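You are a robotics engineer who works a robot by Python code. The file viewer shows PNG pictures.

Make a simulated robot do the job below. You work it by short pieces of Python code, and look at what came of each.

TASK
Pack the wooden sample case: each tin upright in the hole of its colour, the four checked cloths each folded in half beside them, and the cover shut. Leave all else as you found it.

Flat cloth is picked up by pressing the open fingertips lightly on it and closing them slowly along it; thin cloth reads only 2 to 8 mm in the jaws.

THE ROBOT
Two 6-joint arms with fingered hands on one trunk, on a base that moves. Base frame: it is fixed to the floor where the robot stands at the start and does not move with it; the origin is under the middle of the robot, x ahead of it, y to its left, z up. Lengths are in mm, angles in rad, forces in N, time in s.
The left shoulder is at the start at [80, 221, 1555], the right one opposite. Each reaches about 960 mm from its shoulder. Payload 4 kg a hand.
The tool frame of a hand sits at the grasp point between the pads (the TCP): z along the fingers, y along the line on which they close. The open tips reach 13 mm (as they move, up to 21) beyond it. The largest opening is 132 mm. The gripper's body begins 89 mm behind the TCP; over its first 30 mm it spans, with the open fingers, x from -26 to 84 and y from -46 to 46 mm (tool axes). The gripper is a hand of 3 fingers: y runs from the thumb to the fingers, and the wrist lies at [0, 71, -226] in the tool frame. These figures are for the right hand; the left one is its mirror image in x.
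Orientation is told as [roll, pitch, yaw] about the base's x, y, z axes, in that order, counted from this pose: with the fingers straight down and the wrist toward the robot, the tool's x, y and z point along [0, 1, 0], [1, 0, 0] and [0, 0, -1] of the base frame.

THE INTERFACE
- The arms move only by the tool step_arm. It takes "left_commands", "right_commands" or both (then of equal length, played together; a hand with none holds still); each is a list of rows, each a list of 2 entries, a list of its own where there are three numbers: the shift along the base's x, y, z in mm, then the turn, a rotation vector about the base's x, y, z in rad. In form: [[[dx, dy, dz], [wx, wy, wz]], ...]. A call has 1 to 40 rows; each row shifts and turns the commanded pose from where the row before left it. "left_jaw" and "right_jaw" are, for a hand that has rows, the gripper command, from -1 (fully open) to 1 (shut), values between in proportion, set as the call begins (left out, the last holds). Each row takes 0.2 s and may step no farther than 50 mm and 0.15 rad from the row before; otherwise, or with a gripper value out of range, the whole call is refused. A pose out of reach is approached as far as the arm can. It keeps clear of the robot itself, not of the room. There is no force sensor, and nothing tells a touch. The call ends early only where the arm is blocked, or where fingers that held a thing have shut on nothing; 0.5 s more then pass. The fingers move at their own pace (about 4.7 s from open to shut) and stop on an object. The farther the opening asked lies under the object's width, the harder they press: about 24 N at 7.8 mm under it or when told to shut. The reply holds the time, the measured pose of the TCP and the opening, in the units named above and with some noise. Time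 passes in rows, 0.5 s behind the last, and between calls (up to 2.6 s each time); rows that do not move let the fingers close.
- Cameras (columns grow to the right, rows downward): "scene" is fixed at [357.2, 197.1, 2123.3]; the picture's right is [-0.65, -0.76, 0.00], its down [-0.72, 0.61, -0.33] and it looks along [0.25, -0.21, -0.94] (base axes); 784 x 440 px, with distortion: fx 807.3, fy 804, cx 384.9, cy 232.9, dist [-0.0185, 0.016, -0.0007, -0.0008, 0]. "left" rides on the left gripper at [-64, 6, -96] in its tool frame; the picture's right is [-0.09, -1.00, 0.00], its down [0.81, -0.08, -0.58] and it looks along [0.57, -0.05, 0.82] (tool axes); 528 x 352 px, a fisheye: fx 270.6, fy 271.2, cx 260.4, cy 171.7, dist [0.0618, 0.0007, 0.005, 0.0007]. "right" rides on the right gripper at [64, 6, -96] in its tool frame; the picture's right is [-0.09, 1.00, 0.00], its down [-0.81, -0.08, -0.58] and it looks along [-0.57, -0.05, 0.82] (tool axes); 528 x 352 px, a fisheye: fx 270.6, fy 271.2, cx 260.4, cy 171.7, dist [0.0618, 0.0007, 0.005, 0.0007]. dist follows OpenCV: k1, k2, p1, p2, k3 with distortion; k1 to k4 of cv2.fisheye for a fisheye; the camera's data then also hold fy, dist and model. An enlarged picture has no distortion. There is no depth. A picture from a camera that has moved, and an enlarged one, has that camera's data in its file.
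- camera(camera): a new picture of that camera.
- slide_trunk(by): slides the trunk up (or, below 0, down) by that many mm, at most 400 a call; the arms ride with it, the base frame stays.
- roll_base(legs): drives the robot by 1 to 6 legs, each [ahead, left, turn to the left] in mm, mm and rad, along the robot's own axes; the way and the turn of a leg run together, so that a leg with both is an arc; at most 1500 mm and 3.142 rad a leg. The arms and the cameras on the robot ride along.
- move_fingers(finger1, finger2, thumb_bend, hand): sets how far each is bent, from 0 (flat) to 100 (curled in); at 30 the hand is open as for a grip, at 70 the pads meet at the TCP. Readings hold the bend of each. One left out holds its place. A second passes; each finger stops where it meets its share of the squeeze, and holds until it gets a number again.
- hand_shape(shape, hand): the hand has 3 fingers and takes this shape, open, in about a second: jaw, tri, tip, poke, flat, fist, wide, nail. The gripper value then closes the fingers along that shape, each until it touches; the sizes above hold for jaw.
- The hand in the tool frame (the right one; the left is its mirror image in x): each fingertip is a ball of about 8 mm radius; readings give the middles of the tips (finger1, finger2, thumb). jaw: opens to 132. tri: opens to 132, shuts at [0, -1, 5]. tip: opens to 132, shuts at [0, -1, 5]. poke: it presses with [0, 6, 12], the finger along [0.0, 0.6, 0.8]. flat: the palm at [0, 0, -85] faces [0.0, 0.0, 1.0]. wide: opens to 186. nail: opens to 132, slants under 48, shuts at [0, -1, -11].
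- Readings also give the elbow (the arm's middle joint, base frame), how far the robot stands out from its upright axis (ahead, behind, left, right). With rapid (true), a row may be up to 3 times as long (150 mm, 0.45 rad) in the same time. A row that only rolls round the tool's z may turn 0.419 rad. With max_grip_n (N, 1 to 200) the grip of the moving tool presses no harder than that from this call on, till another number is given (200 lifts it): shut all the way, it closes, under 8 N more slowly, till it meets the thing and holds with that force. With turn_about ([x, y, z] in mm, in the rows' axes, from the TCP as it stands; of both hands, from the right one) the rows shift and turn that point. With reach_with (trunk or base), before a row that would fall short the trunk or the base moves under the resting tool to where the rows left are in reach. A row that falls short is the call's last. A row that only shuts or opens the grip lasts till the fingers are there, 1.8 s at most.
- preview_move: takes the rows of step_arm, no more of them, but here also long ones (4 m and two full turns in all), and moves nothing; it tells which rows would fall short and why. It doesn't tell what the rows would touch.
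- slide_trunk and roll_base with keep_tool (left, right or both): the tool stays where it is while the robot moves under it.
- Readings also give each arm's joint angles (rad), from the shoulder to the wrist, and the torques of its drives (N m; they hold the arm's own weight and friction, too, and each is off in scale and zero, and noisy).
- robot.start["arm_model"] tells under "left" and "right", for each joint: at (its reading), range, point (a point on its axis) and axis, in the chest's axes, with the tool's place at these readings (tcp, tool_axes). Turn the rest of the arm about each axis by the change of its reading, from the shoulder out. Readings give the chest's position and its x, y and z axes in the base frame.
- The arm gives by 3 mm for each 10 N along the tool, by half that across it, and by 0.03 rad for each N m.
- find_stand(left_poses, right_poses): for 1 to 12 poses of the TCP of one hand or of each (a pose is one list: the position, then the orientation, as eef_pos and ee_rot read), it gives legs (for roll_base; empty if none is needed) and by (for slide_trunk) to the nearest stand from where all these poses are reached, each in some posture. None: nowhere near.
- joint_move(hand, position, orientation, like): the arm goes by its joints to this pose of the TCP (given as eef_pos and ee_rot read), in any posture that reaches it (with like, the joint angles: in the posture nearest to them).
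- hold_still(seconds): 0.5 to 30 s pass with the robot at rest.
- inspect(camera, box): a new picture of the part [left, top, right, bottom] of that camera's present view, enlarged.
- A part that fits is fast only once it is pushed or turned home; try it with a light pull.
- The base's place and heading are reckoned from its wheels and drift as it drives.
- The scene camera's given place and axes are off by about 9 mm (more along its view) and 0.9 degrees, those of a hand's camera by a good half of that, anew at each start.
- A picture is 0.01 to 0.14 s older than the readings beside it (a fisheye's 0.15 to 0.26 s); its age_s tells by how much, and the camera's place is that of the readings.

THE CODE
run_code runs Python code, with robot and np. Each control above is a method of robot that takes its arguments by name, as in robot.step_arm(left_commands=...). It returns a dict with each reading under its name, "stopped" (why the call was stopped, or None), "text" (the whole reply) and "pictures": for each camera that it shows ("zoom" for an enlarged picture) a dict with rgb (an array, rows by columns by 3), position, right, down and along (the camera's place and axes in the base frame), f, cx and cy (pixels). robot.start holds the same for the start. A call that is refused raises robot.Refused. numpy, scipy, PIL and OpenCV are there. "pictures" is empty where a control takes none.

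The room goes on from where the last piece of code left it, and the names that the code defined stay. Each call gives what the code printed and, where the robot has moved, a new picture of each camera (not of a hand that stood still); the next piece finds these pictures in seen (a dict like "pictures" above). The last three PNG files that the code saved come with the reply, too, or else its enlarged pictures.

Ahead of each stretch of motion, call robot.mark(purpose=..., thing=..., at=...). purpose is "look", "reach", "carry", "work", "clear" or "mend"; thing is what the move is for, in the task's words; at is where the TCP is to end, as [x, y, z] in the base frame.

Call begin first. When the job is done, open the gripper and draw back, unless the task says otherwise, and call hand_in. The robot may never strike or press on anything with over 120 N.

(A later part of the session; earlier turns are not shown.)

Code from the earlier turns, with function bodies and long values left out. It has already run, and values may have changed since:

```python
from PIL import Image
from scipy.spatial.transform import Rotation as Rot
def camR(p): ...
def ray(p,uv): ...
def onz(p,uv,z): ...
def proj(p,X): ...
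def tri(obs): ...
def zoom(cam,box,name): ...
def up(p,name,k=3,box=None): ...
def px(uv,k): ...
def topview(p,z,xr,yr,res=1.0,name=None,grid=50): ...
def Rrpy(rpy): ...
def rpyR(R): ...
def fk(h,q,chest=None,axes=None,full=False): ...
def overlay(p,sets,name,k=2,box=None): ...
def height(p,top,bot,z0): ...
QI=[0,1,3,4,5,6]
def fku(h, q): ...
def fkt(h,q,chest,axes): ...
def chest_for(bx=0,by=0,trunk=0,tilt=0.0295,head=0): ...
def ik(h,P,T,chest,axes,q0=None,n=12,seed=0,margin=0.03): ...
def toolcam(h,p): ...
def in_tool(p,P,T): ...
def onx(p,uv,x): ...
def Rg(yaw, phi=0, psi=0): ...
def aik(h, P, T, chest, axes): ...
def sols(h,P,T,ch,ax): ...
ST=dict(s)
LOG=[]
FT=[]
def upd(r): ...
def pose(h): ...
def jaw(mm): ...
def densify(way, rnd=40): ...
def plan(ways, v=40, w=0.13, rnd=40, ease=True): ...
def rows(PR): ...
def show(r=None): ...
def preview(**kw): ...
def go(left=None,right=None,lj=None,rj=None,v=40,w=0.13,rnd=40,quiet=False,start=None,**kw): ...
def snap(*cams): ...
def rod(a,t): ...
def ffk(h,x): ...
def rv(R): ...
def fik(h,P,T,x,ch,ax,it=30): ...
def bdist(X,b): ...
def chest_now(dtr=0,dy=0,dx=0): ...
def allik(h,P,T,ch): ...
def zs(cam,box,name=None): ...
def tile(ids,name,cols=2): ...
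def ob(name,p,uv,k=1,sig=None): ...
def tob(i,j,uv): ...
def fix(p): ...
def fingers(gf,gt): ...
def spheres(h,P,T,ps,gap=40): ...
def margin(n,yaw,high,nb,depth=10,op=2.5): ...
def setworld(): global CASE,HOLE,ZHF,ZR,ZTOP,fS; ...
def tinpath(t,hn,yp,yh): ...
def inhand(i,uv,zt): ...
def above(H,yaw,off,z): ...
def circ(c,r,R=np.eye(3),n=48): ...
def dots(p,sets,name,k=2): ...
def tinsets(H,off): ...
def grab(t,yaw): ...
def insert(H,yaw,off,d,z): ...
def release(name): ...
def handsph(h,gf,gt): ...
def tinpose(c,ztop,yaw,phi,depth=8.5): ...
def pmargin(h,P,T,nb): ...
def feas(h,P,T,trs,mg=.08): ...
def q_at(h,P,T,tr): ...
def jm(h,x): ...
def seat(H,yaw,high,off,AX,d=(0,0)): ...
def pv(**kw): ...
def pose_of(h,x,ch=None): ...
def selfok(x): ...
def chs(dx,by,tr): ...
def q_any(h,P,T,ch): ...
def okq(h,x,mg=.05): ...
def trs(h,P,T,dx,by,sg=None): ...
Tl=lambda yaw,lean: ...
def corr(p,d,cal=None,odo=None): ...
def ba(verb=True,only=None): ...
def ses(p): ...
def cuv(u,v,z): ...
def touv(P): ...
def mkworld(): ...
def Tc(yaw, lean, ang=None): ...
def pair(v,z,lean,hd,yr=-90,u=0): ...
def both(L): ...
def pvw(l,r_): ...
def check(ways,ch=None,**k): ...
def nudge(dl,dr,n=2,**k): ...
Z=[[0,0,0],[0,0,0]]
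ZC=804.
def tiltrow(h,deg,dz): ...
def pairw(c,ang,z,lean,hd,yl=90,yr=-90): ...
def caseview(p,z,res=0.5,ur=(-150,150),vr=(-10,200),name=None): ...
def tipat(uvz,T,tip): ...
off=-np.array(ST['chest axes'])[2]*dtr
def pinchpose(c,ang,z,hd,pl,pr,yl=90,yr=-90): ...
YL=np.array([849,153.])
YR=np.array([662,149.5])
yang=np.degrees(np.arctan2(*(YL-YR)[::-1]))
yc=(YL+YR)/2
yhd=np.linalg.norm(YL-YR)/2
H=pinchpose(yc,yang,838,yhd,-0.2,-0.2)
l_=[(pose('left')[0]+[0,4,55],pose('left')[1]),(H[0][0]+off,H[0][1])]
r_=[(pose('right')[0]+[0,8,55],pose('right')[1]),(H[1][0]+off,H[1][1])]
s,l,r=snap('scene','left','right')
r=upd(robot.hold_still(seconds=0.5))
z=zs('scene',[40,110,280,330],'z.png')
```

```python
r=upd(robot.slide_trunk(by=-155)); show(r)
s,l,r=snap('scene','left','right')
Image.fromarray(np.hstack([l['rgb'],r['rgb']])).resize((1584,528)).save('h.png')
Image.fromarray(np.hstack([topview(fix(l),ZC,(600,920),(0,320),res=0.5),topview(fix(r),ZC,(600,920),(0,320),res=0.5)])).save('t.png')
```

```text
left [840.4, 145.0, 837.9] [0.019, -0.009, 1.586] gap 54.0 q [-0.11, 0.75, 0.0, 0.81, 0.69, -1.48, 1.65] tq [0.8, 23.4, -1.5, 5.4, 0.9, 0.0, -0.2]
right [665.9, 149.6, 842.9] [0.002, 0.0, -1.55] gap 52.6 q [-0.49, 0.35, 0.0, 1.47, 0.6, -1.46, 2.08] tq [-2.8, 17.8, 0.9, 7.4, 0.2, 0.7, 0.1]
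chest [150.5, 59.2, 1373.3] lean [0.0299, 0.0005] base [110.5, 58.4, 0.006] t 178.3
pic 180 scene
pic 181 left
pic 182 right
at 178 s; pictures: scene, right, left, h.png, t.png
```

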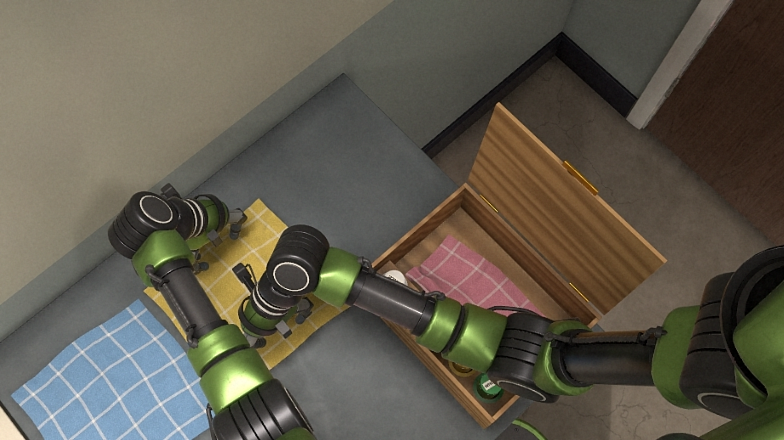

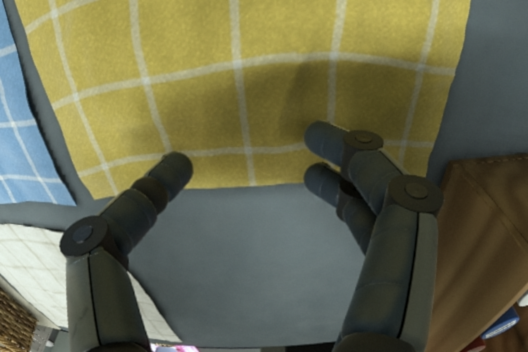

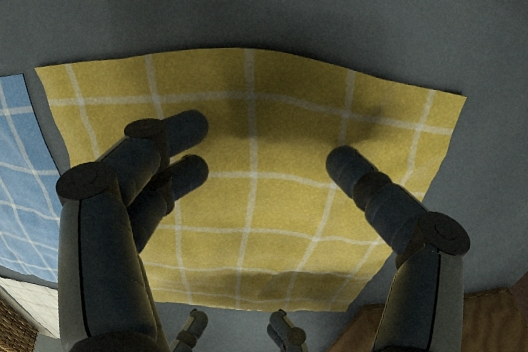

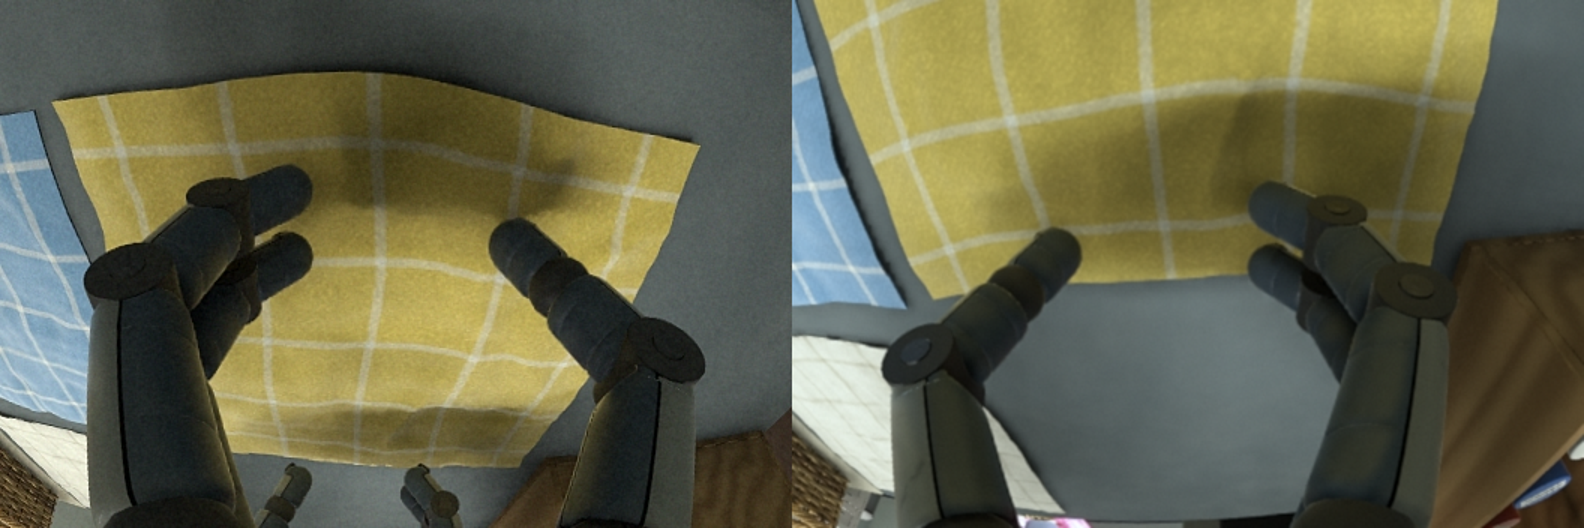

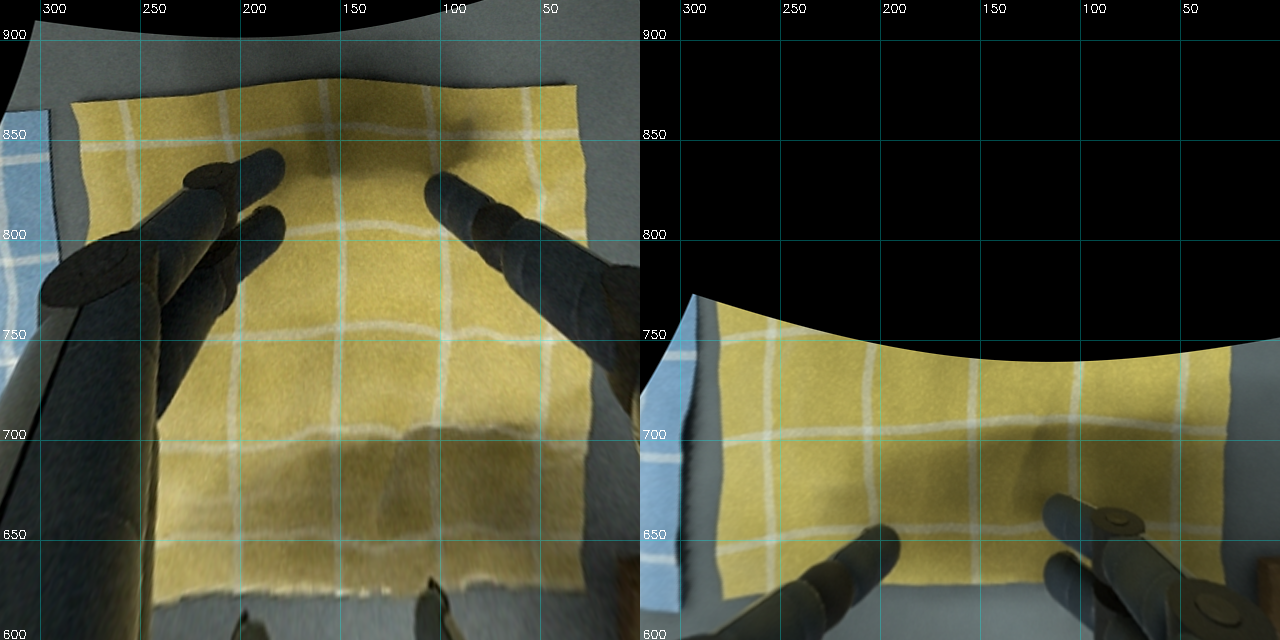

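```python
YL=np.array([848,150.5]); YR=np.array([661,149.]); yang=np.degrees(np.arctan2(*(YL-YR)[::-1])); yc=(YL+YR)/2; yhd=np.linalg.norm(YL-YR)/2
def tipsz(h):
    P,T=pose(h); ft=np.array(ST[h+'_fingertips']); return (P+ft@T.T)[:,2].round(1)
H=pinchpose(yc,yang,821,yhd,-0.3,-0.3)
r=go(left=[H[0]],right=[H[1]],v=10)
for h in('left','right'): print(h,tipsz(h),ST[h+'_fingertips'])
F=[f for f in FT if 45<f[1]<60]
for h in('left','right'): print(h,np.mean([f[2] for f in F if f[0]==h],axis=0).round(2).tolist(),np.std([f[2] for f in F if f[0]==h],axis=0)[:,2].round(2),len([f for f in F if f[0]==h]))
```

```text
left [842.1, 145.4, 839.5] [0.019, -0.009, 1.586] gap 54.0 q [-0.11, 0.76, 0.0, 0.8, 0.69, -1.48, 1.65] tq [0.2, 23.2, -1.2, 6.0, 0.8, -0.1, 0.0]
right [664.2, 150.1, 831.8] [0.002, 0.0, -1.55] gap 52.6 q [-0.5, 0.35, 0.0, 1.45, 0.6, -1.43, 2.06] tq [-2.2, 18.3, 0.2, 6.8, 0.2, 0.6, 0.3]
chest [150.7, 59.3, 1373.2] lean [0.03, 0.0005] base [110.5, 58.4, 0.006] t 180.1
 err left [-5.9 -5.1 18.5] [0.004, 0.019, 0.007] rows 4
 err right [ 3.2  1.1 10.8] [0.005, -0.002, 0.013] rows 4
left [834.5 835.1 835.7] [[-11.9, 35.3, 5.1], [12.5, 35.4, 5.0], [-0.1, -36.1, 3.5]]
right [826.3 826.8 827.6] [[12.0, 35.5, 5.5], [-11.6, 34.5, 5.0], [0.0, -36.2, 4.2]]
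left [[-12.0, 35.89, 5.07], [12.23, 35.69, 5.27], [-0.36, -36.36, 3.6]] [0.19 0.32 0.19] 7
right [[11.95, 33.54, 5.13], [-12.31, 33.65, 5.0], [-0.16, -35.1, 4.18]] [0.43 0.44 0.43] 31
at 180 s; pictures: scene, right
```

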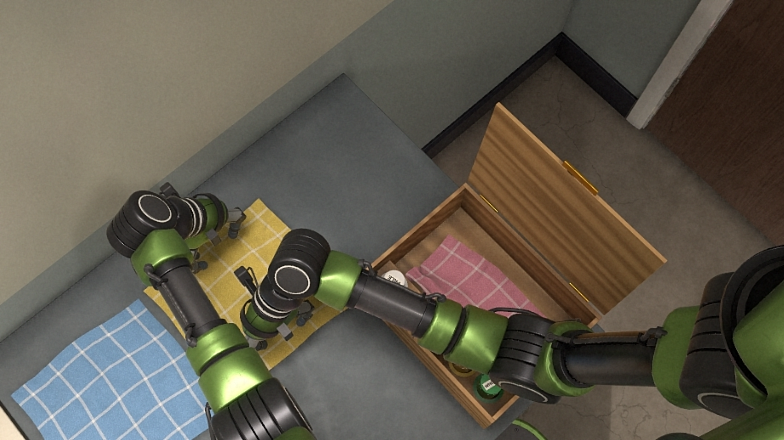

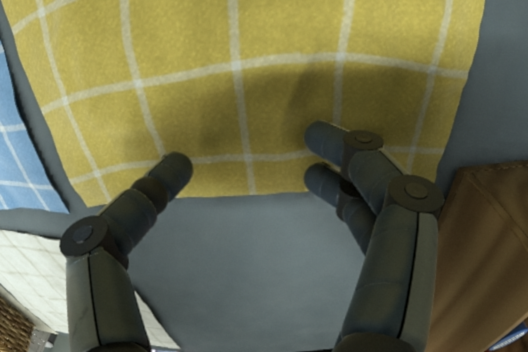

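```python
print(r['text'][-700:]); print([k for k in r if k not in ('pictures',)][-8:])
print(pvw([H[0]],[H[1]]))
for d in ([0,0,-15],[6,0,0],[0,6,0],[-10,0,-15],[0,10,-15]):
    print(d,robot.preview_move(left_commands=[[d,[0,0,0]]])['text'][:300].split('\n')[0])
check({'left':[pose('left'),H[0]],'right':[pose('right'),H[1]]},gap=54)
```

```text
1.55]
right_finger_gap: 52.6
right_shape: jaw
right_bend: [54.0, 54.0, 54.0]
right_fingertips: [[12.0, 35.5, 5.5], [-11.6, 34.5, 5.0], [0.0, -36.2, 4.2]]
right_joint angles: [-0.496, 0.346, 0.0, 1.45, 0.6, -1.433, 2.065]
right_joint torques: [-2.16, 18.31, 0.24, 6.78, 0.24, 0.57, 0.27]
right_elbow: [333.0, -84.0, 1030.0]
left joints allow a turn about the tool's z of: [0.0, 0.0]
right joints allow a turn about the tool's z of: [0.873, -1.222]
trunk travel left (down, up): [-622.0, 218.0]
robot x, y, heading: [110.5, 58.4, 0.006]
stands out: [820.0, 290.0, 300.0, 320.0]
chest position: [150.7, 59.3, 1373.2]
chest axes: [[0.9995, 0.0021, -0.03], [-0.0021, 1.0, -0.0004], [0.03, 0.0005, 0.9995]]
['right_elbow', "left joints allow a turn about the tool's z of", "right joints allow a turn about the tool's z of", 'trunk travel left (down, up)', 'robot x, y, heading', 'stands out', 'chest position', 'chest axes']
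left hand would fall short: row 1 (row 1: the arm is stretched; short by 16.0 mm and 0.017 rad; the last pose is in reach with the trunk moved by -50.0 mm; with reach_with the robot looks for a place from which the rows 
[0, 0, -15] left hand would fall short: row 1 (row 1: the arm is stretched; short by 12.0 mm and 0.0 rad; the last pose is in reach with the trunk moved by -50.0 mm; with reach_with the robot looks for a place from which the rows are in reach)
[6, 0, 0] left hand would fall short: row 1 (row 1: the arm is stretched; short by 5.0 mm and 0.0 rad; the last pose is in reach with the trunk moved by -50.0 mm; with reach_with the robot looks for a place from which the rows are in reach)
[0, 6, 0] every row is in reach
[-10, 0, -15] every row is in reach
[0, 10, -15] left hand would fall short: row 1 (row 1: the arm is stretched; short by 12.0 mm and 0.0 rad; the last pose is in reach with the trunk moved by -50.0 mm; with reach_with the robot looks for a place from which the rows are in reach)
left n 1 ikerr 0.0 margin(j,row) (0.59, 5, 1) step 0.10 end [-0.1, 0.78, 0.7, 0.69, -1.42, 1.58] {'table': (5, 48, 1), 'room': (25, 16, 1)}
right n 1 ikerr 0.0 margin(j,row) (0.6, 5, 1) step 0.03 end [-0.5, 0.33, 1.44, 0.59, -1.41, 2.06] {'table': (5, 48, 1)}
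arm-arm 59 at row 0
at 180 s; pictures: scene
```

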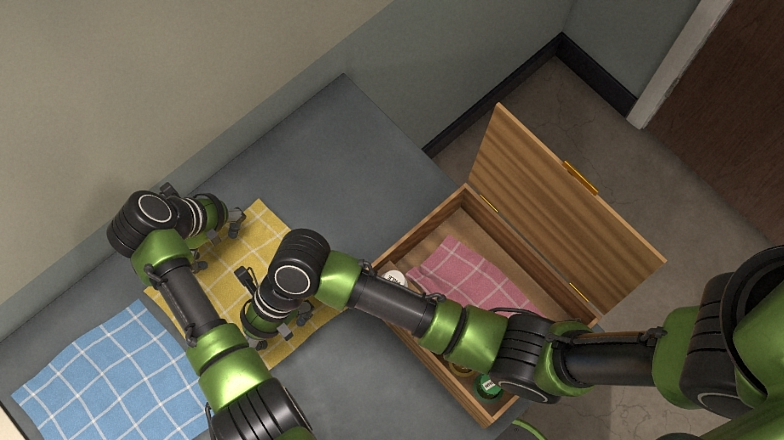

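```python
YL=np.array([841,150.3]); YR=np.array([661,149.]); yang=np.degrees(np.arctan2(*(YL-YR)[::-1])); yc=(YL+YR)/2; yhd=np.linalg.norm(YL-YR)/2
H=pinchpose(yc,yang,821,yhd,-0.3,-0.3); Hp=pinchpose(yc,yang,809,yhd,-0.3,-0.3)
check({'left':[pose('left'),Hp[0]],'right':[pose('right'),Hp[1]]},ch=chest_now(-35),gap=54)
sh=lambda W,d:[(p-np.array(ST['chest axes'])[2]*d,T) for p,T in W]
for d in (-25,-35): print(d,pvw(sh([Hp[0]],d),sh([Hp[1]],d)))
```

```text
left n 1 ikerr 0.0 margin(j,row) (0.51, 5, 1) step 0.08 end [-0.1, 0.74, 0.86, 0.69, -1.5, 1.65] {'table': (-7, 48, 1), 'room': (30, 16, 0)}
right n 1 ikerr 0.0 margin(j,row) (0.55, 5, 1) step 0.05 end [-0.5, 0.34, 1.49, 0.59, -1.46, 2.1] {'wallN': (17, 4, 1), 'table': (-7, 48, 1), 'tins': (23, 4, 1)}
arm-arm 45 at row 0
-25 every row is in reach
-35 left hand would fall short: row 1 (row 1: joint 3 at its end (1 is at the shoulder); short by 3.0 mm and 0.017 rad; another posture of the arm reaches the last pose; with reach_with the robot looks for a place from which
at 180 s; pictures: scene
```

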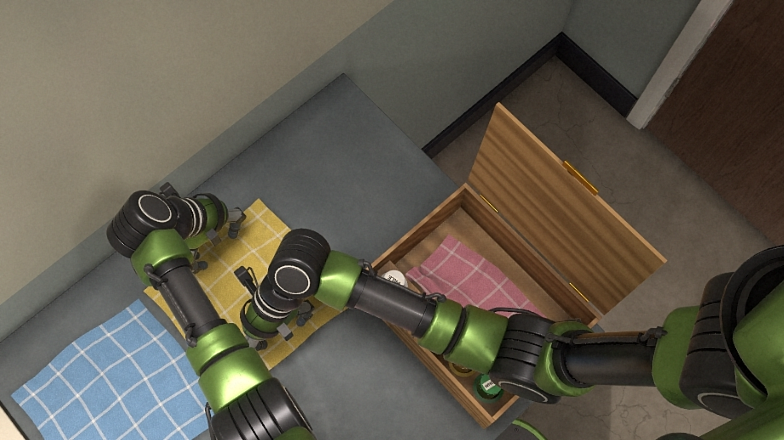

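```python
P0,T0=pose('left')
def pl_(W):
    R=rows((np.array([P0]+[w[0] for w in W]),Rot.from_matrix([T0]+[w[1] for w in W]))); return robot.preview_move(left_commands=R)['text'].split('\n')[0][:150]
for d in (-10,-15,-20,-25,-30,-35,-40,-50,-60):
    tg=sh([Hp[0]],d)[0]
    print(d,'|',pl_([tg]),'||',pl_([(P0+[-15,0,20],T0),tg]))
```

```text
-10 | left hand would fall short: row 1 (row 1: the arm is stretched; short by 11.0 mm and 0.017 rad; the last pose is in reach with the trunk moved by -50. || left hand would fall short: row 1, 2 (row 1: joint 3 at its end (1 is at the shoulder); short by 22.0 mm and 0.0 rad; the last pose is in reach with t
-15 | every row is in reach || left hand would fall short: row 1, 2 (row 1: joint 3 at its end (1 is at the shoulder); short by 22.0 mm and 0.0 rad; another posture of the arm reach
-20 | every row is in reach || left hand would fall short: row 1, 2 (row 1: joint 3 at its end (1 is at the shoulder); short by 22.0 mm and 0.0 rad; another posture of the arm reach
-25 | every row is in reach || left hand would fall short: row 1, 2 (row 1: joint 3 at its end (1 is at the shoulder); short by 22.0 mm and 0.0 rad; another posture of the arm reach
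-30 | every row is in reach || left hand would fall short: row 1, 2 (row 1: joint 3 at its end (1 is at the shoulder); short by 22.0 mm and 0.0 rad; another posture of the arm reach
-35 | left hand would fall short: row 1 (row 1: joint 3 at its end (1 is at the shoulder); short by 3.0 mm and 0.017 rad; another posture of the arm reaches || left hand would fall short: row 1, 2 (row 1: joint 3 at its end (1 is at the shoulder); short by 22.0 mm and 0.0 rad; another posture of the arm reach
-40 | left hand would fall short: row 1 (row 1: joint 3 at its end (1 is at the shoulder); short by 6.0 mm and 0.017 rad; another posture of the arm reaches || left hand would fall short: row 1, 2 (row 1: joint 3 at its end (1 is at the shoulder); short by 22.0 mm and 0.0 rad; another posture of the arm reach
-50 | left hand would fall short: row 1 (row 1: joint 3 at its end (1 is at the shoulder); short by 14.0 mm and 0.017 rad; another posture of the arm reache || left hand would fall short: row 1, 2 (row 1: joint 3 at its end (1 is at the shoulder); short by 22.0 mm and 0.0 rad; another posture of the arm reach
-60 | left hand would fall short: row 1 (row 1: joint 3 at its end (1 is at the shoulder); short by 21.0 mm and 0.017 rad; another posture of the arm reache || left hand would fall short: row 1, 2 (row 1: joint 3 at its end (1 is at the shoulder); short by 22.0 mm and 0.0 rad; another posture of the arm reach
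at 180 s; pictures: scene
```

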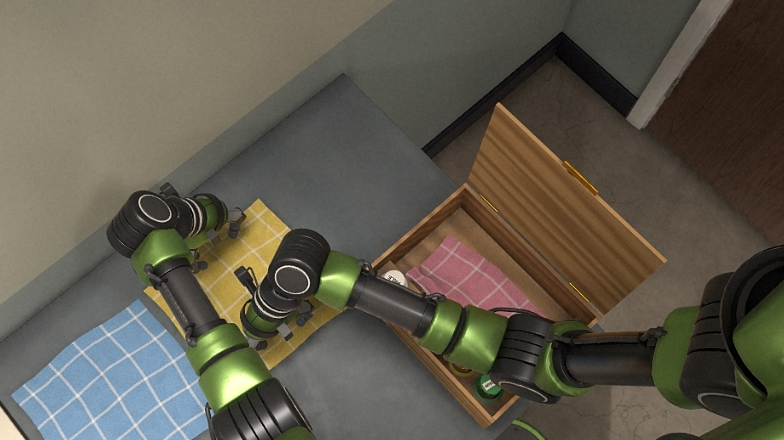

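```python
import re
def pq(dl,dr=None,wl=(0,0,0),wr=(0,0,0)):
    L=[[list(map(float,dl)),list(map(float,wl))]]
    if dr is None: t=robot.preview_move(left_commands=L)['text']
    else: t=robot.preview_move(left_commands=[Z]+L,right_commands=[[list(map(float,dr)),list(map(float,wr))],Z])['text']
    return ' | '.join(a[:110] for a in t.split('\n') if 'fingertips' not in a)
for d in ([20,0,0],[-20,0,0],[0,20,0],[0,-20,0],[0,0,20],[0,0,-20],[-14,0,-20],[14,0,20],[-20,20,0],[0,20,20]):
    print(d,pq(d)); print('     away:',pq(d,[-30,-40,0]))
for d in ([20,0,0],[-20,0,0],[0,20,0],[0,-20,0],[0,0,20],[0,0,-20]):
    print('R',d,robot.preview_move(right_commands=[[d,[0,0,0]]])['text'].split('\n')[0][:140])
```

```text
[20, 0, 0] left hand would fall short: row 1 (row 1: the arm is stretched; short by 18.0 mm and 0.0 rad; the last pose is
     away: left hand would fall short: row 2 (row 2: the arm is stretched; short by 18.0 mm and 0.0 rad; the last pose is
[-20, 0, 0] left hand would fall short: row 1 (row 1: joint 3 at its end (1 is at the shoulder); short by 17.0 mm and 0.0 
     away: left hand would fall short: row 2 (row 2: joint 3 at its end (1 is at the shoulder); short by 17.0 mm and 0.0 
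[0, 20, 0] every row is in reach
     away: every row is in reach
[0, -20, 0] every row is in reach
     away: every row is in reach
[0, 0, 20] left hand would fall short: row 1 (row 1: joint 3 at its end (1 is at the shoulder); short by 11.0 mm and 0.0 
     away: left hand would fall short: row 2 (row 2: joint 3 at its end (1 is at the shoulder); short by 11.0 mm and 0.0 
[0, 0, -20] left hand would fall short: row 1 (row 1: the arm is stretched; short by 16.0 mm and 0.0 rad; the last pose is
     away: left hand would fall short: row 2 (row 2: the arm is stretched; short by 16.0 mm and 0.0 rad; the last pose is
[-14, 0, -20] every row is in reach
     away: every row is in reach
[14, 0, 20] left hand would fall short: row 1 (row 1: the arm is stretched; short by 13.0 mm and 0.0 rad; the last pose is
     away: left hand would fall short: row 2 (row 2: the arm is stretched; short by 13.0 mm and 0.0 rad; the last pose is
[-20, 20, 0] left hand would fall short: row 1 (row 1: joint 3 at its end (1 is at the shoulder); short by 24.0 mm and 0.0 
     away: left hand would fall short: row 2 (row 2: joint 3 at its end (1 is at the shoulder); short by 24.0 mm and 0.0 
[0, 20, 20] left hand would fall short: row 1 (row 1: joint 3 at its end (1 is at the shoulder); short by 18.0 mm and 0.0 
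     away: left hand would fall short: row 2 (row 2: joint 3 at its end (1 is at the shoulder); short by 18.0 mm and 0.0 
R [20, 0, 0] every row is in reach
R [-20, 0, 0] every row is in reach
R [0, 20, 0] every row is in reach
R [0, -20, 0] every row is in reach
R [0, 0, 20] every row is in reach
R [0, 0, -20] every row is in reach
at 180 s; pictures: scene
```

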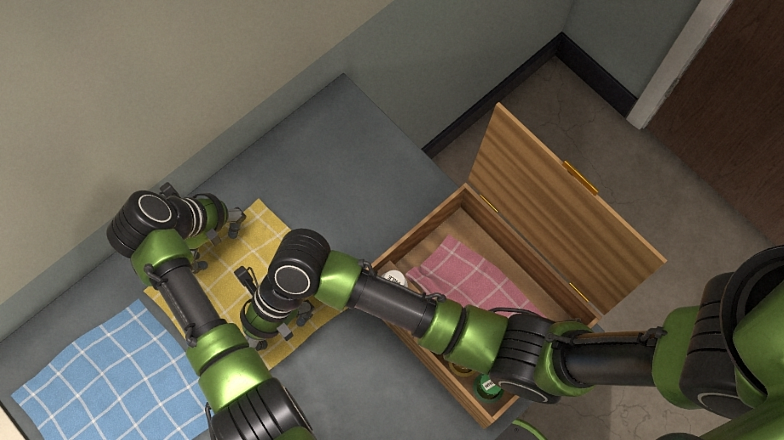

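```python
for j in robot.start['arm_model']['left']['joints'] if 'joints' in robot.start['arm_model']['left'] else robot.start['arm_model']['left']: print(j)
x0=np.array(ST['left_joint angles'])[QI]; ch=chest_now(); xb,_,_=fik('left',P0,T0,x0,*ch); print(x0,xb.round(3))
for d in ([20,0,0],[-20,0,0],[0,20,0],[0,-20,0],[0,0,20],[0,0,-20],[-14,0,-20],[14,0,20],[-20,20,0],[0,20,20]):
    x,e,ps=fik('left',P0+d,T0,xb,*ch); print(d,(x-xb).round(3))
print(robot.preview_move(left_commands=[[[-20,0,0],[0,0,0]]])['text'])
print(robot.preview_move(left_commands=[[[0,0,-20],[0,0,0]]])['text'])
```

```text
at
range
point
axis
slides
tcp
tool_axes
[-0.11  0.76  0.8   0.69 -1.48  1.65] [-0.11  0.76  0.8   0.69 -1.48  1.65]
[20, 0, 0] [ 0.    0.11 -0.2   0.01  0.07 -0.06]
[-20, 0, 0] [-0.   -0.09  0.15 -0.   -0.05  0.04]
[0, 20, 0] [ 0.03 -0.01  0.01  0.   -0.03 -0.02]
[0, -20, 0] [-0.03  0.01 -0.02 -0.    0.03  0.02]
[0, 0, 20] [-0.   -0.01  0.08 -0.   -0.05  0.04]
[0, 0, -20] [ 0.    0.02 -0.09  0.01  0.06 -0.05]
[-14, 0, -20] [-0.   -0.05  0.03  0.    0.02 -0.01]
[14, 0, 20] [ 0.    0.05 -0.04 -0.   -0.01  0.01]
[-20, 20, 0] [ 0.03 -0.09  0.16 -0.   -0.07  0.02]
[0, 20, 20] [ 0.03 -0.02  0.09 -0.   -0.08  0.02]
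left hand would fall short: row 1 (row 1: joint 3 at its end (1 is at the shoulder); short by 17.0 mm and 0.0 rad; another posture of the arm reaches the last pose; with reach_with the robot looks for a place from which the rows are in reach)
left fingertips at the last pose, as now bent (base frame): [[834.0, 180.0, 835.0], [810.0, 180.0, 835.0], [823.0, 109.0, 835.0]]
left hand would fall short: row 1 (row 1: the arm is stretched; short by 16.0 mm and 0.0 rad; the last pose is in reach with the trunk moved by -50.0 mm; with reach_with the robot looks for a place from which the rows are in reach)
left fingertips at the last pose, as now bent (base frame): [[854.0, 180.0, 815.0], [830.0, 180.0, 815.0], [843.0, 109.0, 815.0]]
at 180 s; pictures: scene
```

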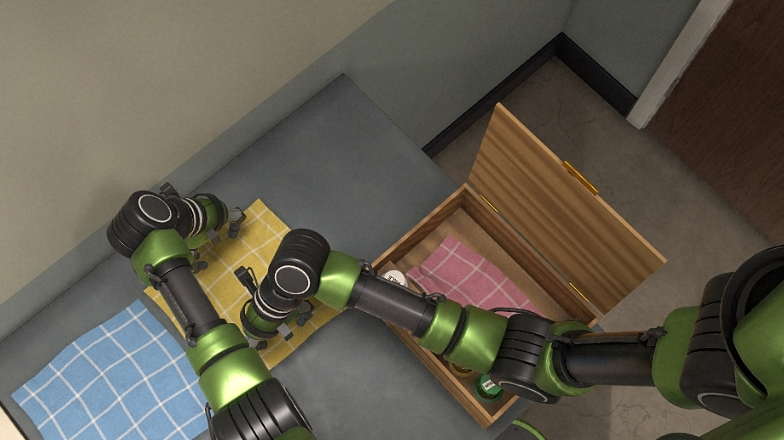

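```python
m=robot.start['arm_model']['left']; print(m['range'],m['slides'])
for d,n in (([-2,0,0],10),([-1,0,0],20),([0,0,-2],15),([0,0,3],15),([-5,0,0],8),([-40,0,0],1),([-100,0,0],1),([0,0,100],1),([-200,0,0],1)):
    print(d,n,robot.preview_move(left_commands=[[d,[0,0,0]]]*n)['text'].split('\n')[0][:260])
for w in ([0,.1,0],[0,-.1,0],[.1,0,0],[-.1,0,0],[0,0,.1],[0,0,-.1]):
    print(w,robot.preview_move(left_commands=[[[0,0,0],w]])['text'].split('\n')[0][:200])
```

```text
[[-1.8675, 1.8675], [-1.15192, 2.16421], [0.0, 0.0], [0.03491, 2.56563], [-2.86234, 2.86234], [-2.00713, 2.00713], [-3.00197, 3.00197]] [False, False, False, False, False, False, False]
[-2, 0, 0] 10 left hand would fall short: row 4, 7, 10 (row 4: joint 3 at its end (1 is at the shoulder); short by 4.0 mm and 0.0 rad; another posture of the arm reaches the last pose; with reach_with the robot looks for a place from which the rows are in reach)
[-1, 0, 0] 20 left hand would fall short: row 7, 12, 17 (row 7: joint 3 at its end (1 is at the shoulder); short by 3.0 mm and 0.0 rad; another posture of the arm reaches the last pose; with reach_with the robot looks for a place from which the rows are in reach)
[0, 0, -2] 15 left hand would fall short: row 4, 7, 10, 13 (row 4: the arm is stretched; short by 3.0 mm and 0.0 rad; the last pose is in reach with the trunk moved by -50.0 mm; with reach_with the robot looks for a place from which the rows are in reach)
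[0, 0, 3] 15 left hand would fall short: row 5, 9, 13 (row 5: joint 3 at its end (1 is at the shoulder); short by 4.0 mm and 0.0 rad; another posture of the arm reaches the last pose; with reach_with the robot looks for a place from which the rows are in reach)
[-5, 0, 0] 8 left hand would fall short: row 2, 3, 4, 5, 6, 7, 8 (row 2: joint 3 at its end (1 is at the shoulder); short by 7.0 mm and 0.0 rad; another posture of the arm reaches the last pose; with reach_with the robot looks for a place from which the rows are in reach)
[-40, 0, 0] 1 left hand would fall short: row 1 (row 1: joint 3 at its end (1 is at the shoulder); short by 37.0 mm and 0.0 rad; another posture of the arm reaches the last pose; with reach_with the robot looks for a place from which the rows are in reach)
[-100, 0, 0] 1 left hand would fall short: row 1 (row 1: joint 3 at its end (1 is at the shoulder); short by 97.0 mm and 0.0 rad; another posture of the arm reaches the last pose; with reach_with the robot looks for a place from which the rows are in reach)
[0, 0, 100] 1 left hand would fall short: row 1 (row 1: joint 3 at its end (1 is at the shoulder); short by 91.0 mm and 0.0 rad; another posture of the arm reaches the last pose; with reach_with the robot looks for a place from which the rows are in reach)
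[-200, 0, 0] 1 left hand would fall short: row 1 (row 1: joint 3 at its end (1 is at the shoulder); short by 197.0 mm and 0.0 rad; no clear posture reaches the last pose from here; it does with the base 100.0 mm ahead and 0.0 to the left; it does with the tool turned by [-0.
[0, 0.1, 0] left hand would fall short: row 1 (row 1: the arm is stretched; short by 0.0 mm and 0.087 rad; the last pose is in reach with the trunk moved by -50.0 mm; with reach_with the robot looks for a place f
[0, -0.1, 0] left hand would fall short: row 1 (row 1: joint 3 at its end (1 is at the shoulder); short by 1.0 mm and 0.087 rad; another posture of the arm reaches the last pose; with reach_with the robot looks fo
[0.1, 0, 0] every row is in reach
[-0.1, 0, 0] every row is in reach
[0, 0, 0.1] every row is in reach
[0, 0, -0.1] left hand would fall short: row 1 (row 1: the arm is stretched; short by 1.0 mm and 0.07 rad; the last pose is in reach with the trunk moved by -50.0 mm; with reach_with the robot looks for a place fr
at 180 s; pictures: scene
```

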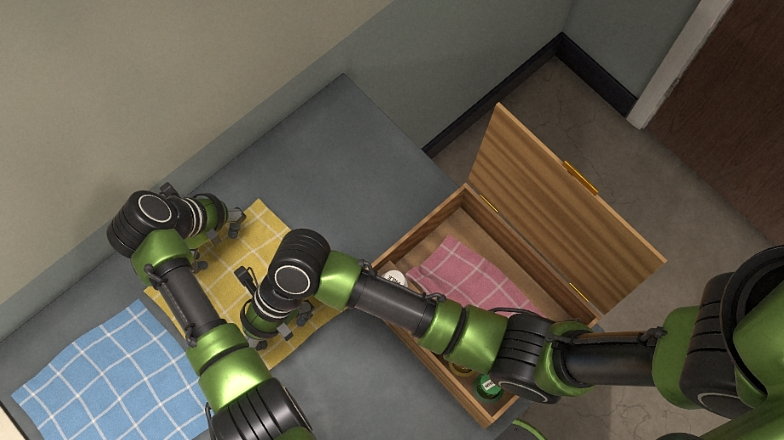

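```python
def pr(rows_,rr=None):
    kw={'left_commands':[[list(map(float,a)),list(map(float,b))] for a,b in rows_]}
    if rr: kw['right_commands']=[[list(map(float,a)),list(map(float,b))] for a,b in rr]
    return robot.preview_move(**kw)['text'].split('\n')[0][:100]
O=[0,0,0]
for pre in [([0,10,0],O),([0,30,0],O),([0,60,0],O),([0,-20,0],O),([-10,0,-20],O),([-25,0,-40],O),([9,0,20],O),([18,0,40],O),(O,[.1,0,0]),(O,[-.1,0,0]),(O,[.3,0,0]),(O,[-.3,0,0]),(O,[0,0,.1]),([-22,0,0],[0,.1,0]),([22,0,0],[0,-.1,0])]:
    print(pre,pr([pre,([-20,0,0],O)]))
print('right far:',pr([(O,O),([-20,0,0],O)],[([-100,-150,100],O),(O,O)]))
```

```text
([0, 10, 0], [0, 0, 0]) left hand would fall short: row 2 (row 2: joint 3 at its end (1 is at the shoulder); short by 18.0 m
([0, 30, 0], [0, 0, 0]) left hand would fall short: row 2 (row 2: joint 3 at its end (1 is at the shoulder); short by 20.0 m
([0, 60, 0], [0, 0, 0]) left hand would fall short: row 2 (row 2: joint 3 at its end (1 is at the shoulder); short by 21.0 m
([0, -20, 0], [0, 0, 0]) every row is in reach
([-10, 0, -20], [0, 0, 0]) left hand would fall short: row 2 (row 2: joint 3 at its end (1 is at the shoulder); short by 17.0 m
([-25, 0, -40], [0, 0, 0]) left hand would fall short: row 2 (row 2: joint 3 at its end (1 is at the shoulder); short by 22.0 m
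([9, 0, 20], [0, 0, 0]) left hand would fall short: row 2 (row 2: joint 3 at its end (1 is at the shoulder); short by 17.0 m
([18, 0, 40], [0, 0, 0]) every row is in reach
([0, 0, 0], [0.1, 0, 0]) left hand would fall short: row 2 (row 2: joint 3 at its end (1 is at the shoulder); short by 17.0 m
([0, 0, 0], [-0.1, 0, 0]) every row is in reach
([0, 0, 0], [0.3, 0, 0]) left hand would fall short: row 1 (row 1: the arm is stretched; short by 2.0 mm and 0.052 rad; anoth
([0, 0, 0], [-0.3, 0, 0]) left hand would fall short: row 1 (row 1: the arm is stretched; short by 2.0 mm and 0.157 rad; anoth
([0, 0, 0], [0, 0, 0.1]) left hand would fall short: row 2 (row 2: joint 3 at its end (1 is at the shoulder); short by 19.0 m
([-22, 0, 0], [0, 0.1, 0]) every row is in reach
([22, 0, 0], [0, -0.1, 0]) left hand would fall short: row 2 (row 2: joint 3 at its end (1 is at the shoulder); short by 17.0 m
right far: left hand would fall short: row 2 (row 2: joint 3 at its end (1 is at the shoulder); short by 17.0 m
at 180 s; pictures: scene
```

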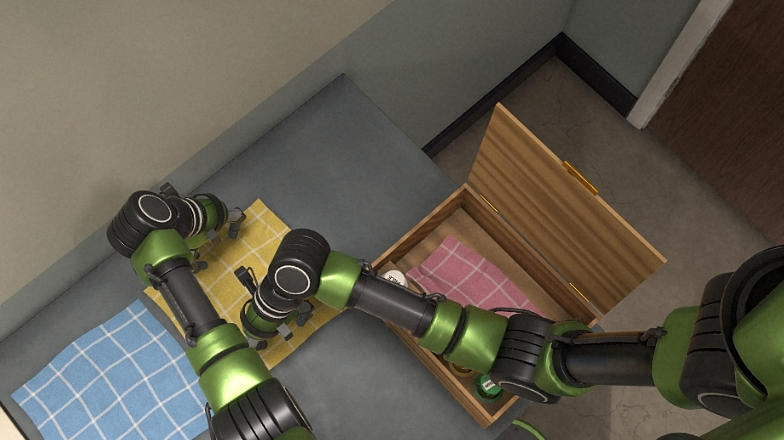

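```python
r=upd(robot.slide_trunk(by=-18,keep_tool='right')); show(r)
def xfor(y,z,T,h='left'):
    x0=np.array(ST[h+'_joint angles'])[QI]; ch=chest_now(); P0,T0=pose(h); xb,_,_=fik(h,P0,T0,x0,*ch)
    xs=np.arange(P0[0]-20,P0[0]+20,1.); q=[fik(h,np.array([x,y,z]),T,xb,*ch)[0][2] for x in xs]
    return float(np.interp(-xb[2],-np.array(q),xs))
print(xfor(150.3,820,H[0][1]),xfor(150.3,812,H[0][1]))
HL=(np.array([xfor(150.3,820,H[0][1]),150.3,820]),H[0][1]); HR=(np.array([660,149,820.]),H[1][1])
PL=(np.array([xfor(150.3,809.5,H[0][1]),150.3,809.5]),H[0][1]); PR=(np.array([660,149,809.5]),H[1][1])
print(pvw([HL,PL],[HR,PR]))
```

```text
left [843.0, 145.4, 822.4] [0.017, -0.009, 1.587] gap 54.0 q [-0.11, 0.76, 0.0, 0.8, 0.69, -1.48, 1.65] tq [0.8, 22.0, -1.6, 5.5, 0.8, -0.0, -0.1]
right [664.8, 149.8, 832.7] [0.003, 0.0, -1.55] gap 52.6 q [-0.5, 0.35, 0.0, 1.49, 0.6, -1.48, 2.09] tq [-3.0, 17.8, 0.4, 7.9, 0.2, 0.6, 0.2]
chest [150.5, 59.3, 1355.8] lean [0.0303, 0.0005] base [110.5, 58.4, 0.006] t 181.0
845.5577113771353 841.4389698291938
every row is in reach
at 181 s; pictures: scene, left
```

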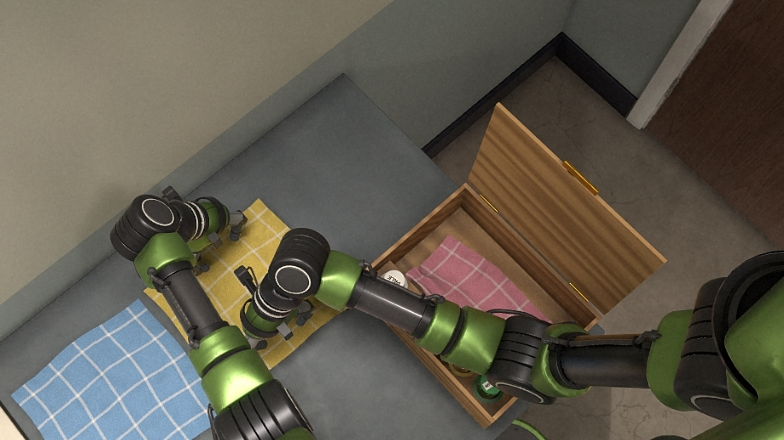

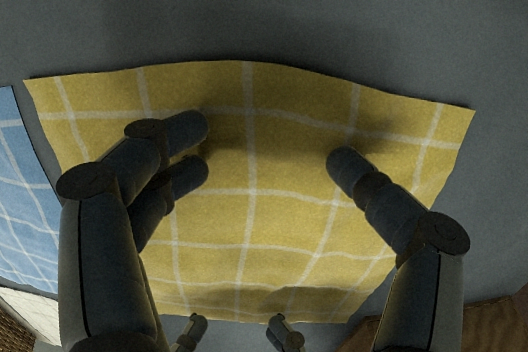

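```python
H=pinchpose(yc,yang,821,yhd,-0.25,-0.25)
HL=(np.array([xfor(150.3,819,H[0][1]),150.3,819]),H[0][1]); HR=(np.array([661,149,819.]),H[1][1])
r=go(left=[HL],right=[HR],v=8)
for h in('left','right'): print(h,tipsz(h))
```

```text
left [844.2, 150.2, 817.9] [0.007, -0.005, 1.579] gap 54.0 q [-0.1, 0.76, 0.0, 0.78, 0.69, -1.47, 1.62] tq [0.8, 22.3, -1.3, 5.5, 0.8, 0.1, -0.2]
right [659.8, 148.7, 818.8] [-0.005, -0.005, -1.567] gap 52.6 q [-0.5, 0.34, 0.0, 1.48, 0.59, -1.44, 2.1] tq [-3.2, 17.0, 0.3, 6.8, 0.2, 0.7, 0.0]
chest [150.1, 59.3, 1355.9] lean [0.03, 0.0005] base [110.5, 58.4, 0.006] t 182.2
 err left [-0.9 -0.1 -1.1] [0.001, 0.007, 0.001] rows 3
 err right [-1.2 -0.3 -0.2] [-0.001, 0.005, -0.003] rows 3
left [812.9 813.2 814.2]
right [813.4 814.  814.4]
at 182 s; pictures: scene, right, left
```

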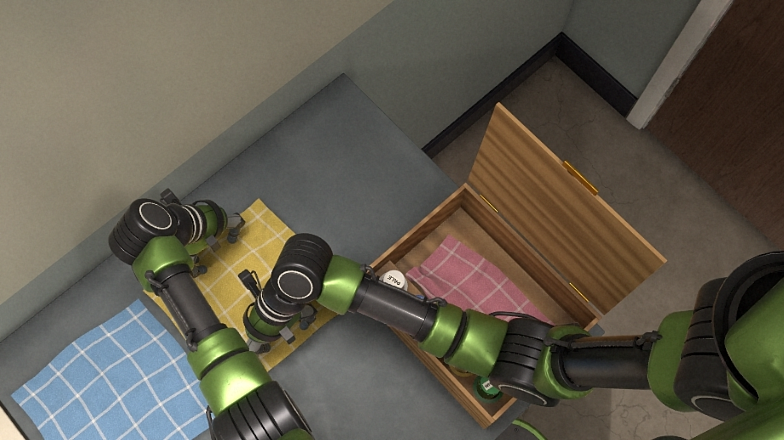

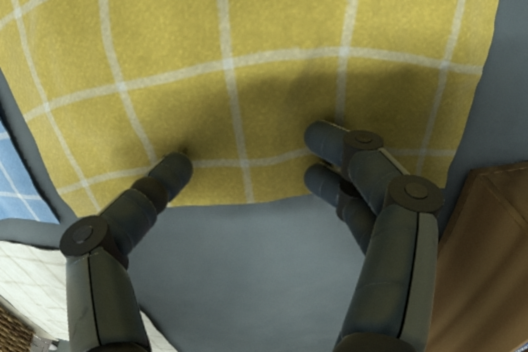

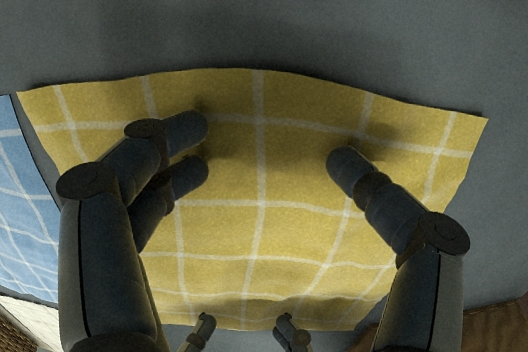

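```python
PL=(np.array([xfor(150.3,809.5,H[0][1]),150.3,809.5]),H[0][1]); PR=(np.array([661,149,809.7]),H[1][1])
r=go(left=[PL],right=[PR],v=5,start={'left':HL,'right':HR})
for h in('left','right'): print(h,tipsz(h))
l,r=snap('left','right')
```

```text
left [842.3, 149.9, 814.9] [-0.014, -0.004, 1.581] gap 53.2 q [-0.1, 0.74, 0.0, 0.81, 0.69, -1.45, 1.61] tq [0.8, 19.5, -1.6, 4.5, 0.7, -0.1, -0.1]
right [659.9, 149.2, 814.4] [-0.004, -0.007, -1.569] gap 53.6 q [-0.5, 0.34, 0.0, 1.46, 0.59, -1.43, 2.09] tq [-2.3, 12.9, -0.2, 3.5, -0.7, 0.8, -0.1]
chest [147.8, 59.0, 1356.1] lean [0.0282, 0.0002] base [110.4, 58.4, 0.006] t 183.6
 err left [ 0.8 -0.4  5.4] [-0.0, -0.014, 0.003] rows 4
 err right [-1.1  0.2  4.7] [-0.003, 0.004, -0.005] rows 4
left [810.1 809.9 811.3]
right [809.1 809.7 809.9]
pic 183 left
pic 184 right
at 184 s; pictures: scene, right, left
```

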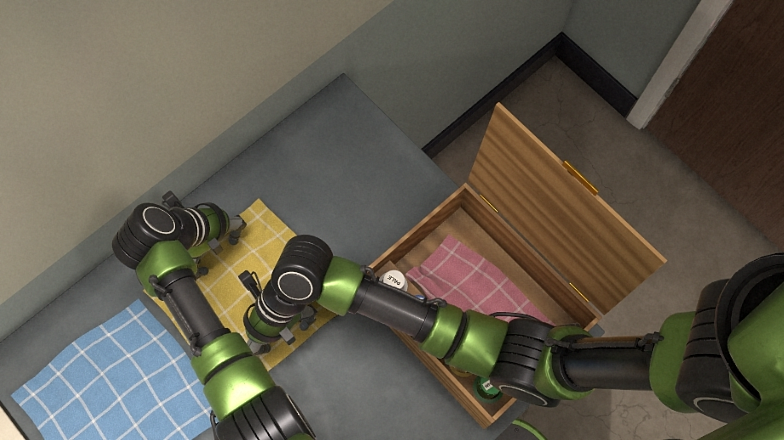

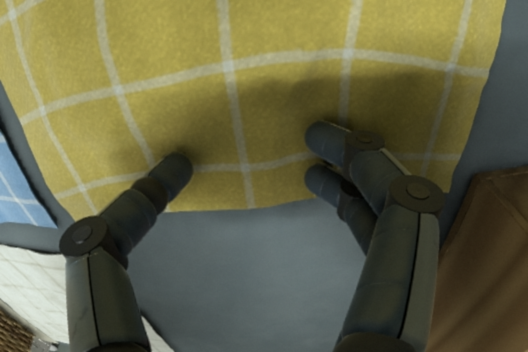

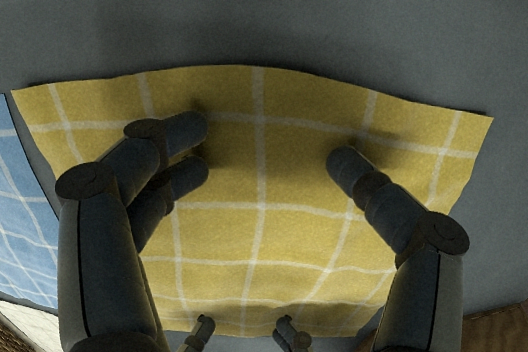

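```python
r=upd(robot.step_arm(left_commands=[[[-1.4,0,-2.6],[0,0,0]]],right_commands=[[[0,0,-1.0],[0,0,0]]])); show(r)
robot.mark(purpose='work',thing='yellow checked cloth (pinch its middle line)',at=[841.,150.,814.])
r=upd(robot.step_arm(left_commands=[Z]*4,right_commands=[Z]*4,left_jaw=1,right_jaw=1)); show(r)
s,l,r=snap('scene','left','right')
Image.fromarray(np.hstack([l['rgb'],r['rgb']])).resize((1584,528)).save('h.png')
Image.fromarray(np.hstack([topview(fix(l),ZC,(600,920),(0,320),res=0.5),topview(fix(r),ZC,(600,920),(0,320),res=0.5)])).save('t.png')
```

```text
left [842.3, 150.0, 814.5] [-0.016, -0.004, 1.58] gap 53.7 q [-0.1, 0.74, 0.0, 0.8, 0.69, -1.45, 1.61] tq [0.2, 14.6, -1.1, 0.3, 0.3, -0.5, 0.1]
right [660.0, 149.2, 814.3] [-0.005, -0.011, -1.569] gap 53.8 q [-0.5, 0.35, 0.0, 1.45, 0.59, -1.43, 2.09] tq [-2.8, 13.0, 0.6, 2.6, -0.6, 1.0, -0.3]
chest [146.7, 58.7, 1356.3] lean [0.0273, 0.0001] base [110.4, 58.4, 0.006] t 184.3
left [839.9, 148.8, 812.8] [-0.01, -0.003, 1.581] gap 9.8 q [-0.1, 0.74, 0.0, 0.81, 0.69, -1.45, 1.61] tq [1.6, 14.6, -1.5, 0.3, -0.3, -0.1, -0.0]
right [660.6, 148.3, 812.1] [0.0, -0.005, -1.571] gap 12.0 q [-0.5, 0.34, 0.0, 1.45, 0.59, -1.42, 2.08] tq [-3.5, 12.6, 0.6, 4.8, 0.3, 0.2, 0.4]
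chest [147.5, 58.4, 1356.1] lean [0.0279, -0.0002] base [110.5, 58.4, 0.006] t 187.0
pic 185 scene
pic 186 left
pic 187 right
at 187 s; pictures: scene, right, left, h.png, t.png
```

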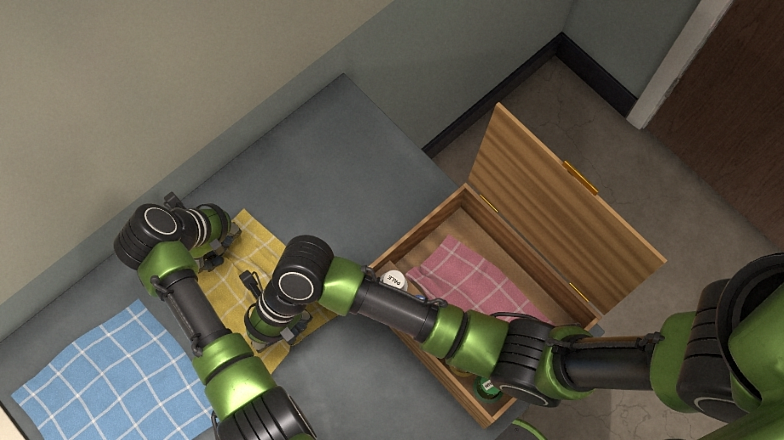

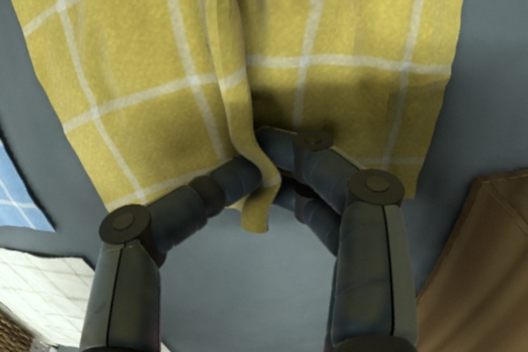

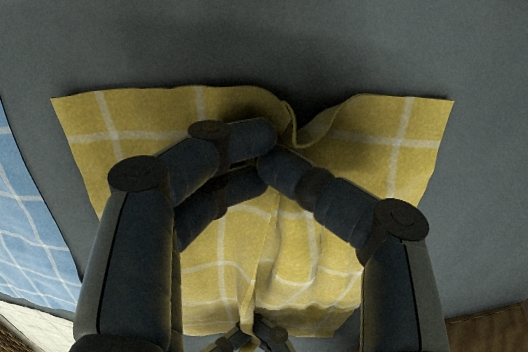

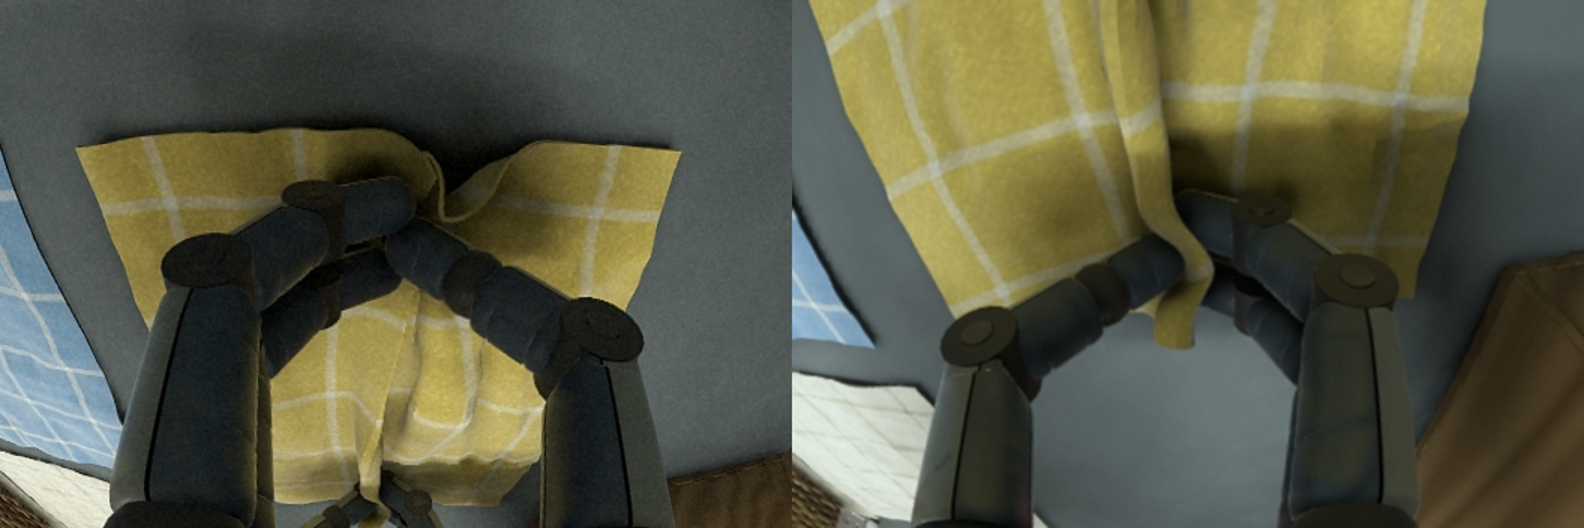

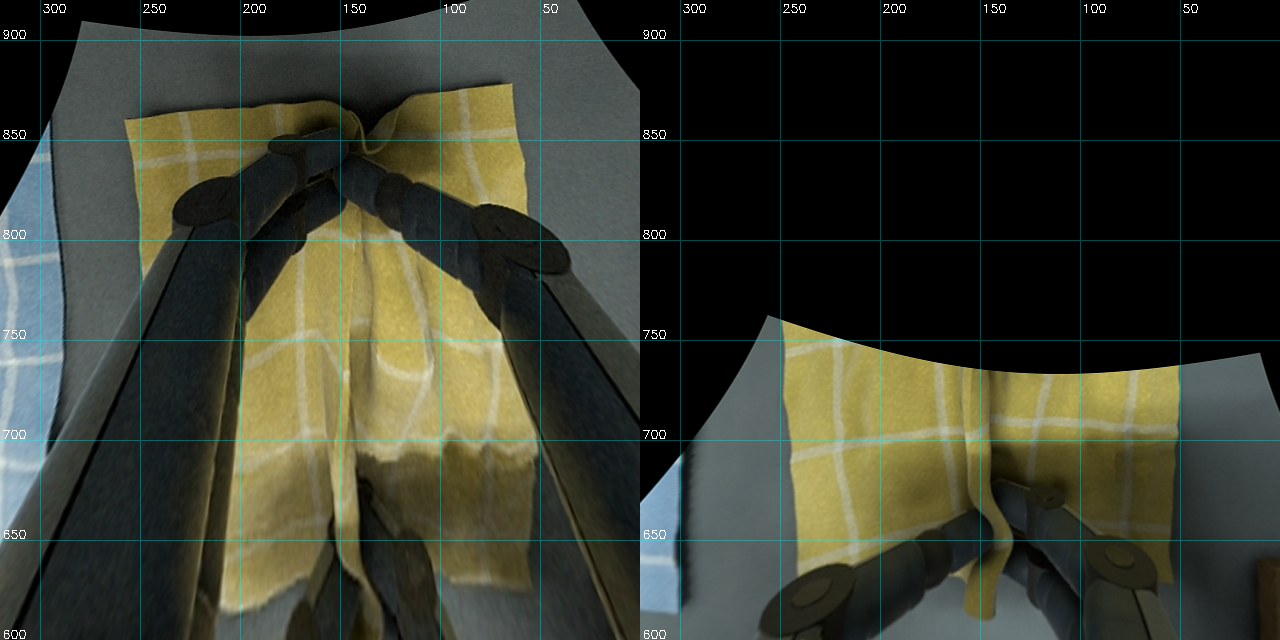

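```python
robot.mark(purpose='carry',thing='yellow checked cloth',at=[float(x) for x in cuv(90,110,864)])
r=upd(robot.slide_trunk(by=55)); show(r)
s,l,r=snap('scene','left','right')
Image.fromarray(np.hstack([l['rgb'],r['rgb']])).resize((1584,528)).save('h.png')
```

```text
left [838.4, 150.4, 860.1] [0.002, -0.004, 1.574] gap 3.6 q [-0.1, 0.73, 0.0, 0.8, 0.69, -1.46, 1.61] tq [0.8, 22.0, -1.7, 5.0, 0.7, 0.1, -0.2]
right [660.1, 149.0, 862.5] [-0.003, -0.005, -1.571] gap 9.0 q [-0.5, 0.33, 0.0, 1.46, 0.59, -1.42, 2.08] tq [-3.0, 17.0, 0.4, 7.0, 0.2, 0.5, 0.2]
chest [152.0, 59.4, 1409.8] lean [0.0302, 0.0006] base [110.4, 58.4, 0.006] t 188.4
pic 188 scene
pic 189 left
pic 190 right
at 189 s; pictures: scene, right, left, h.png
```

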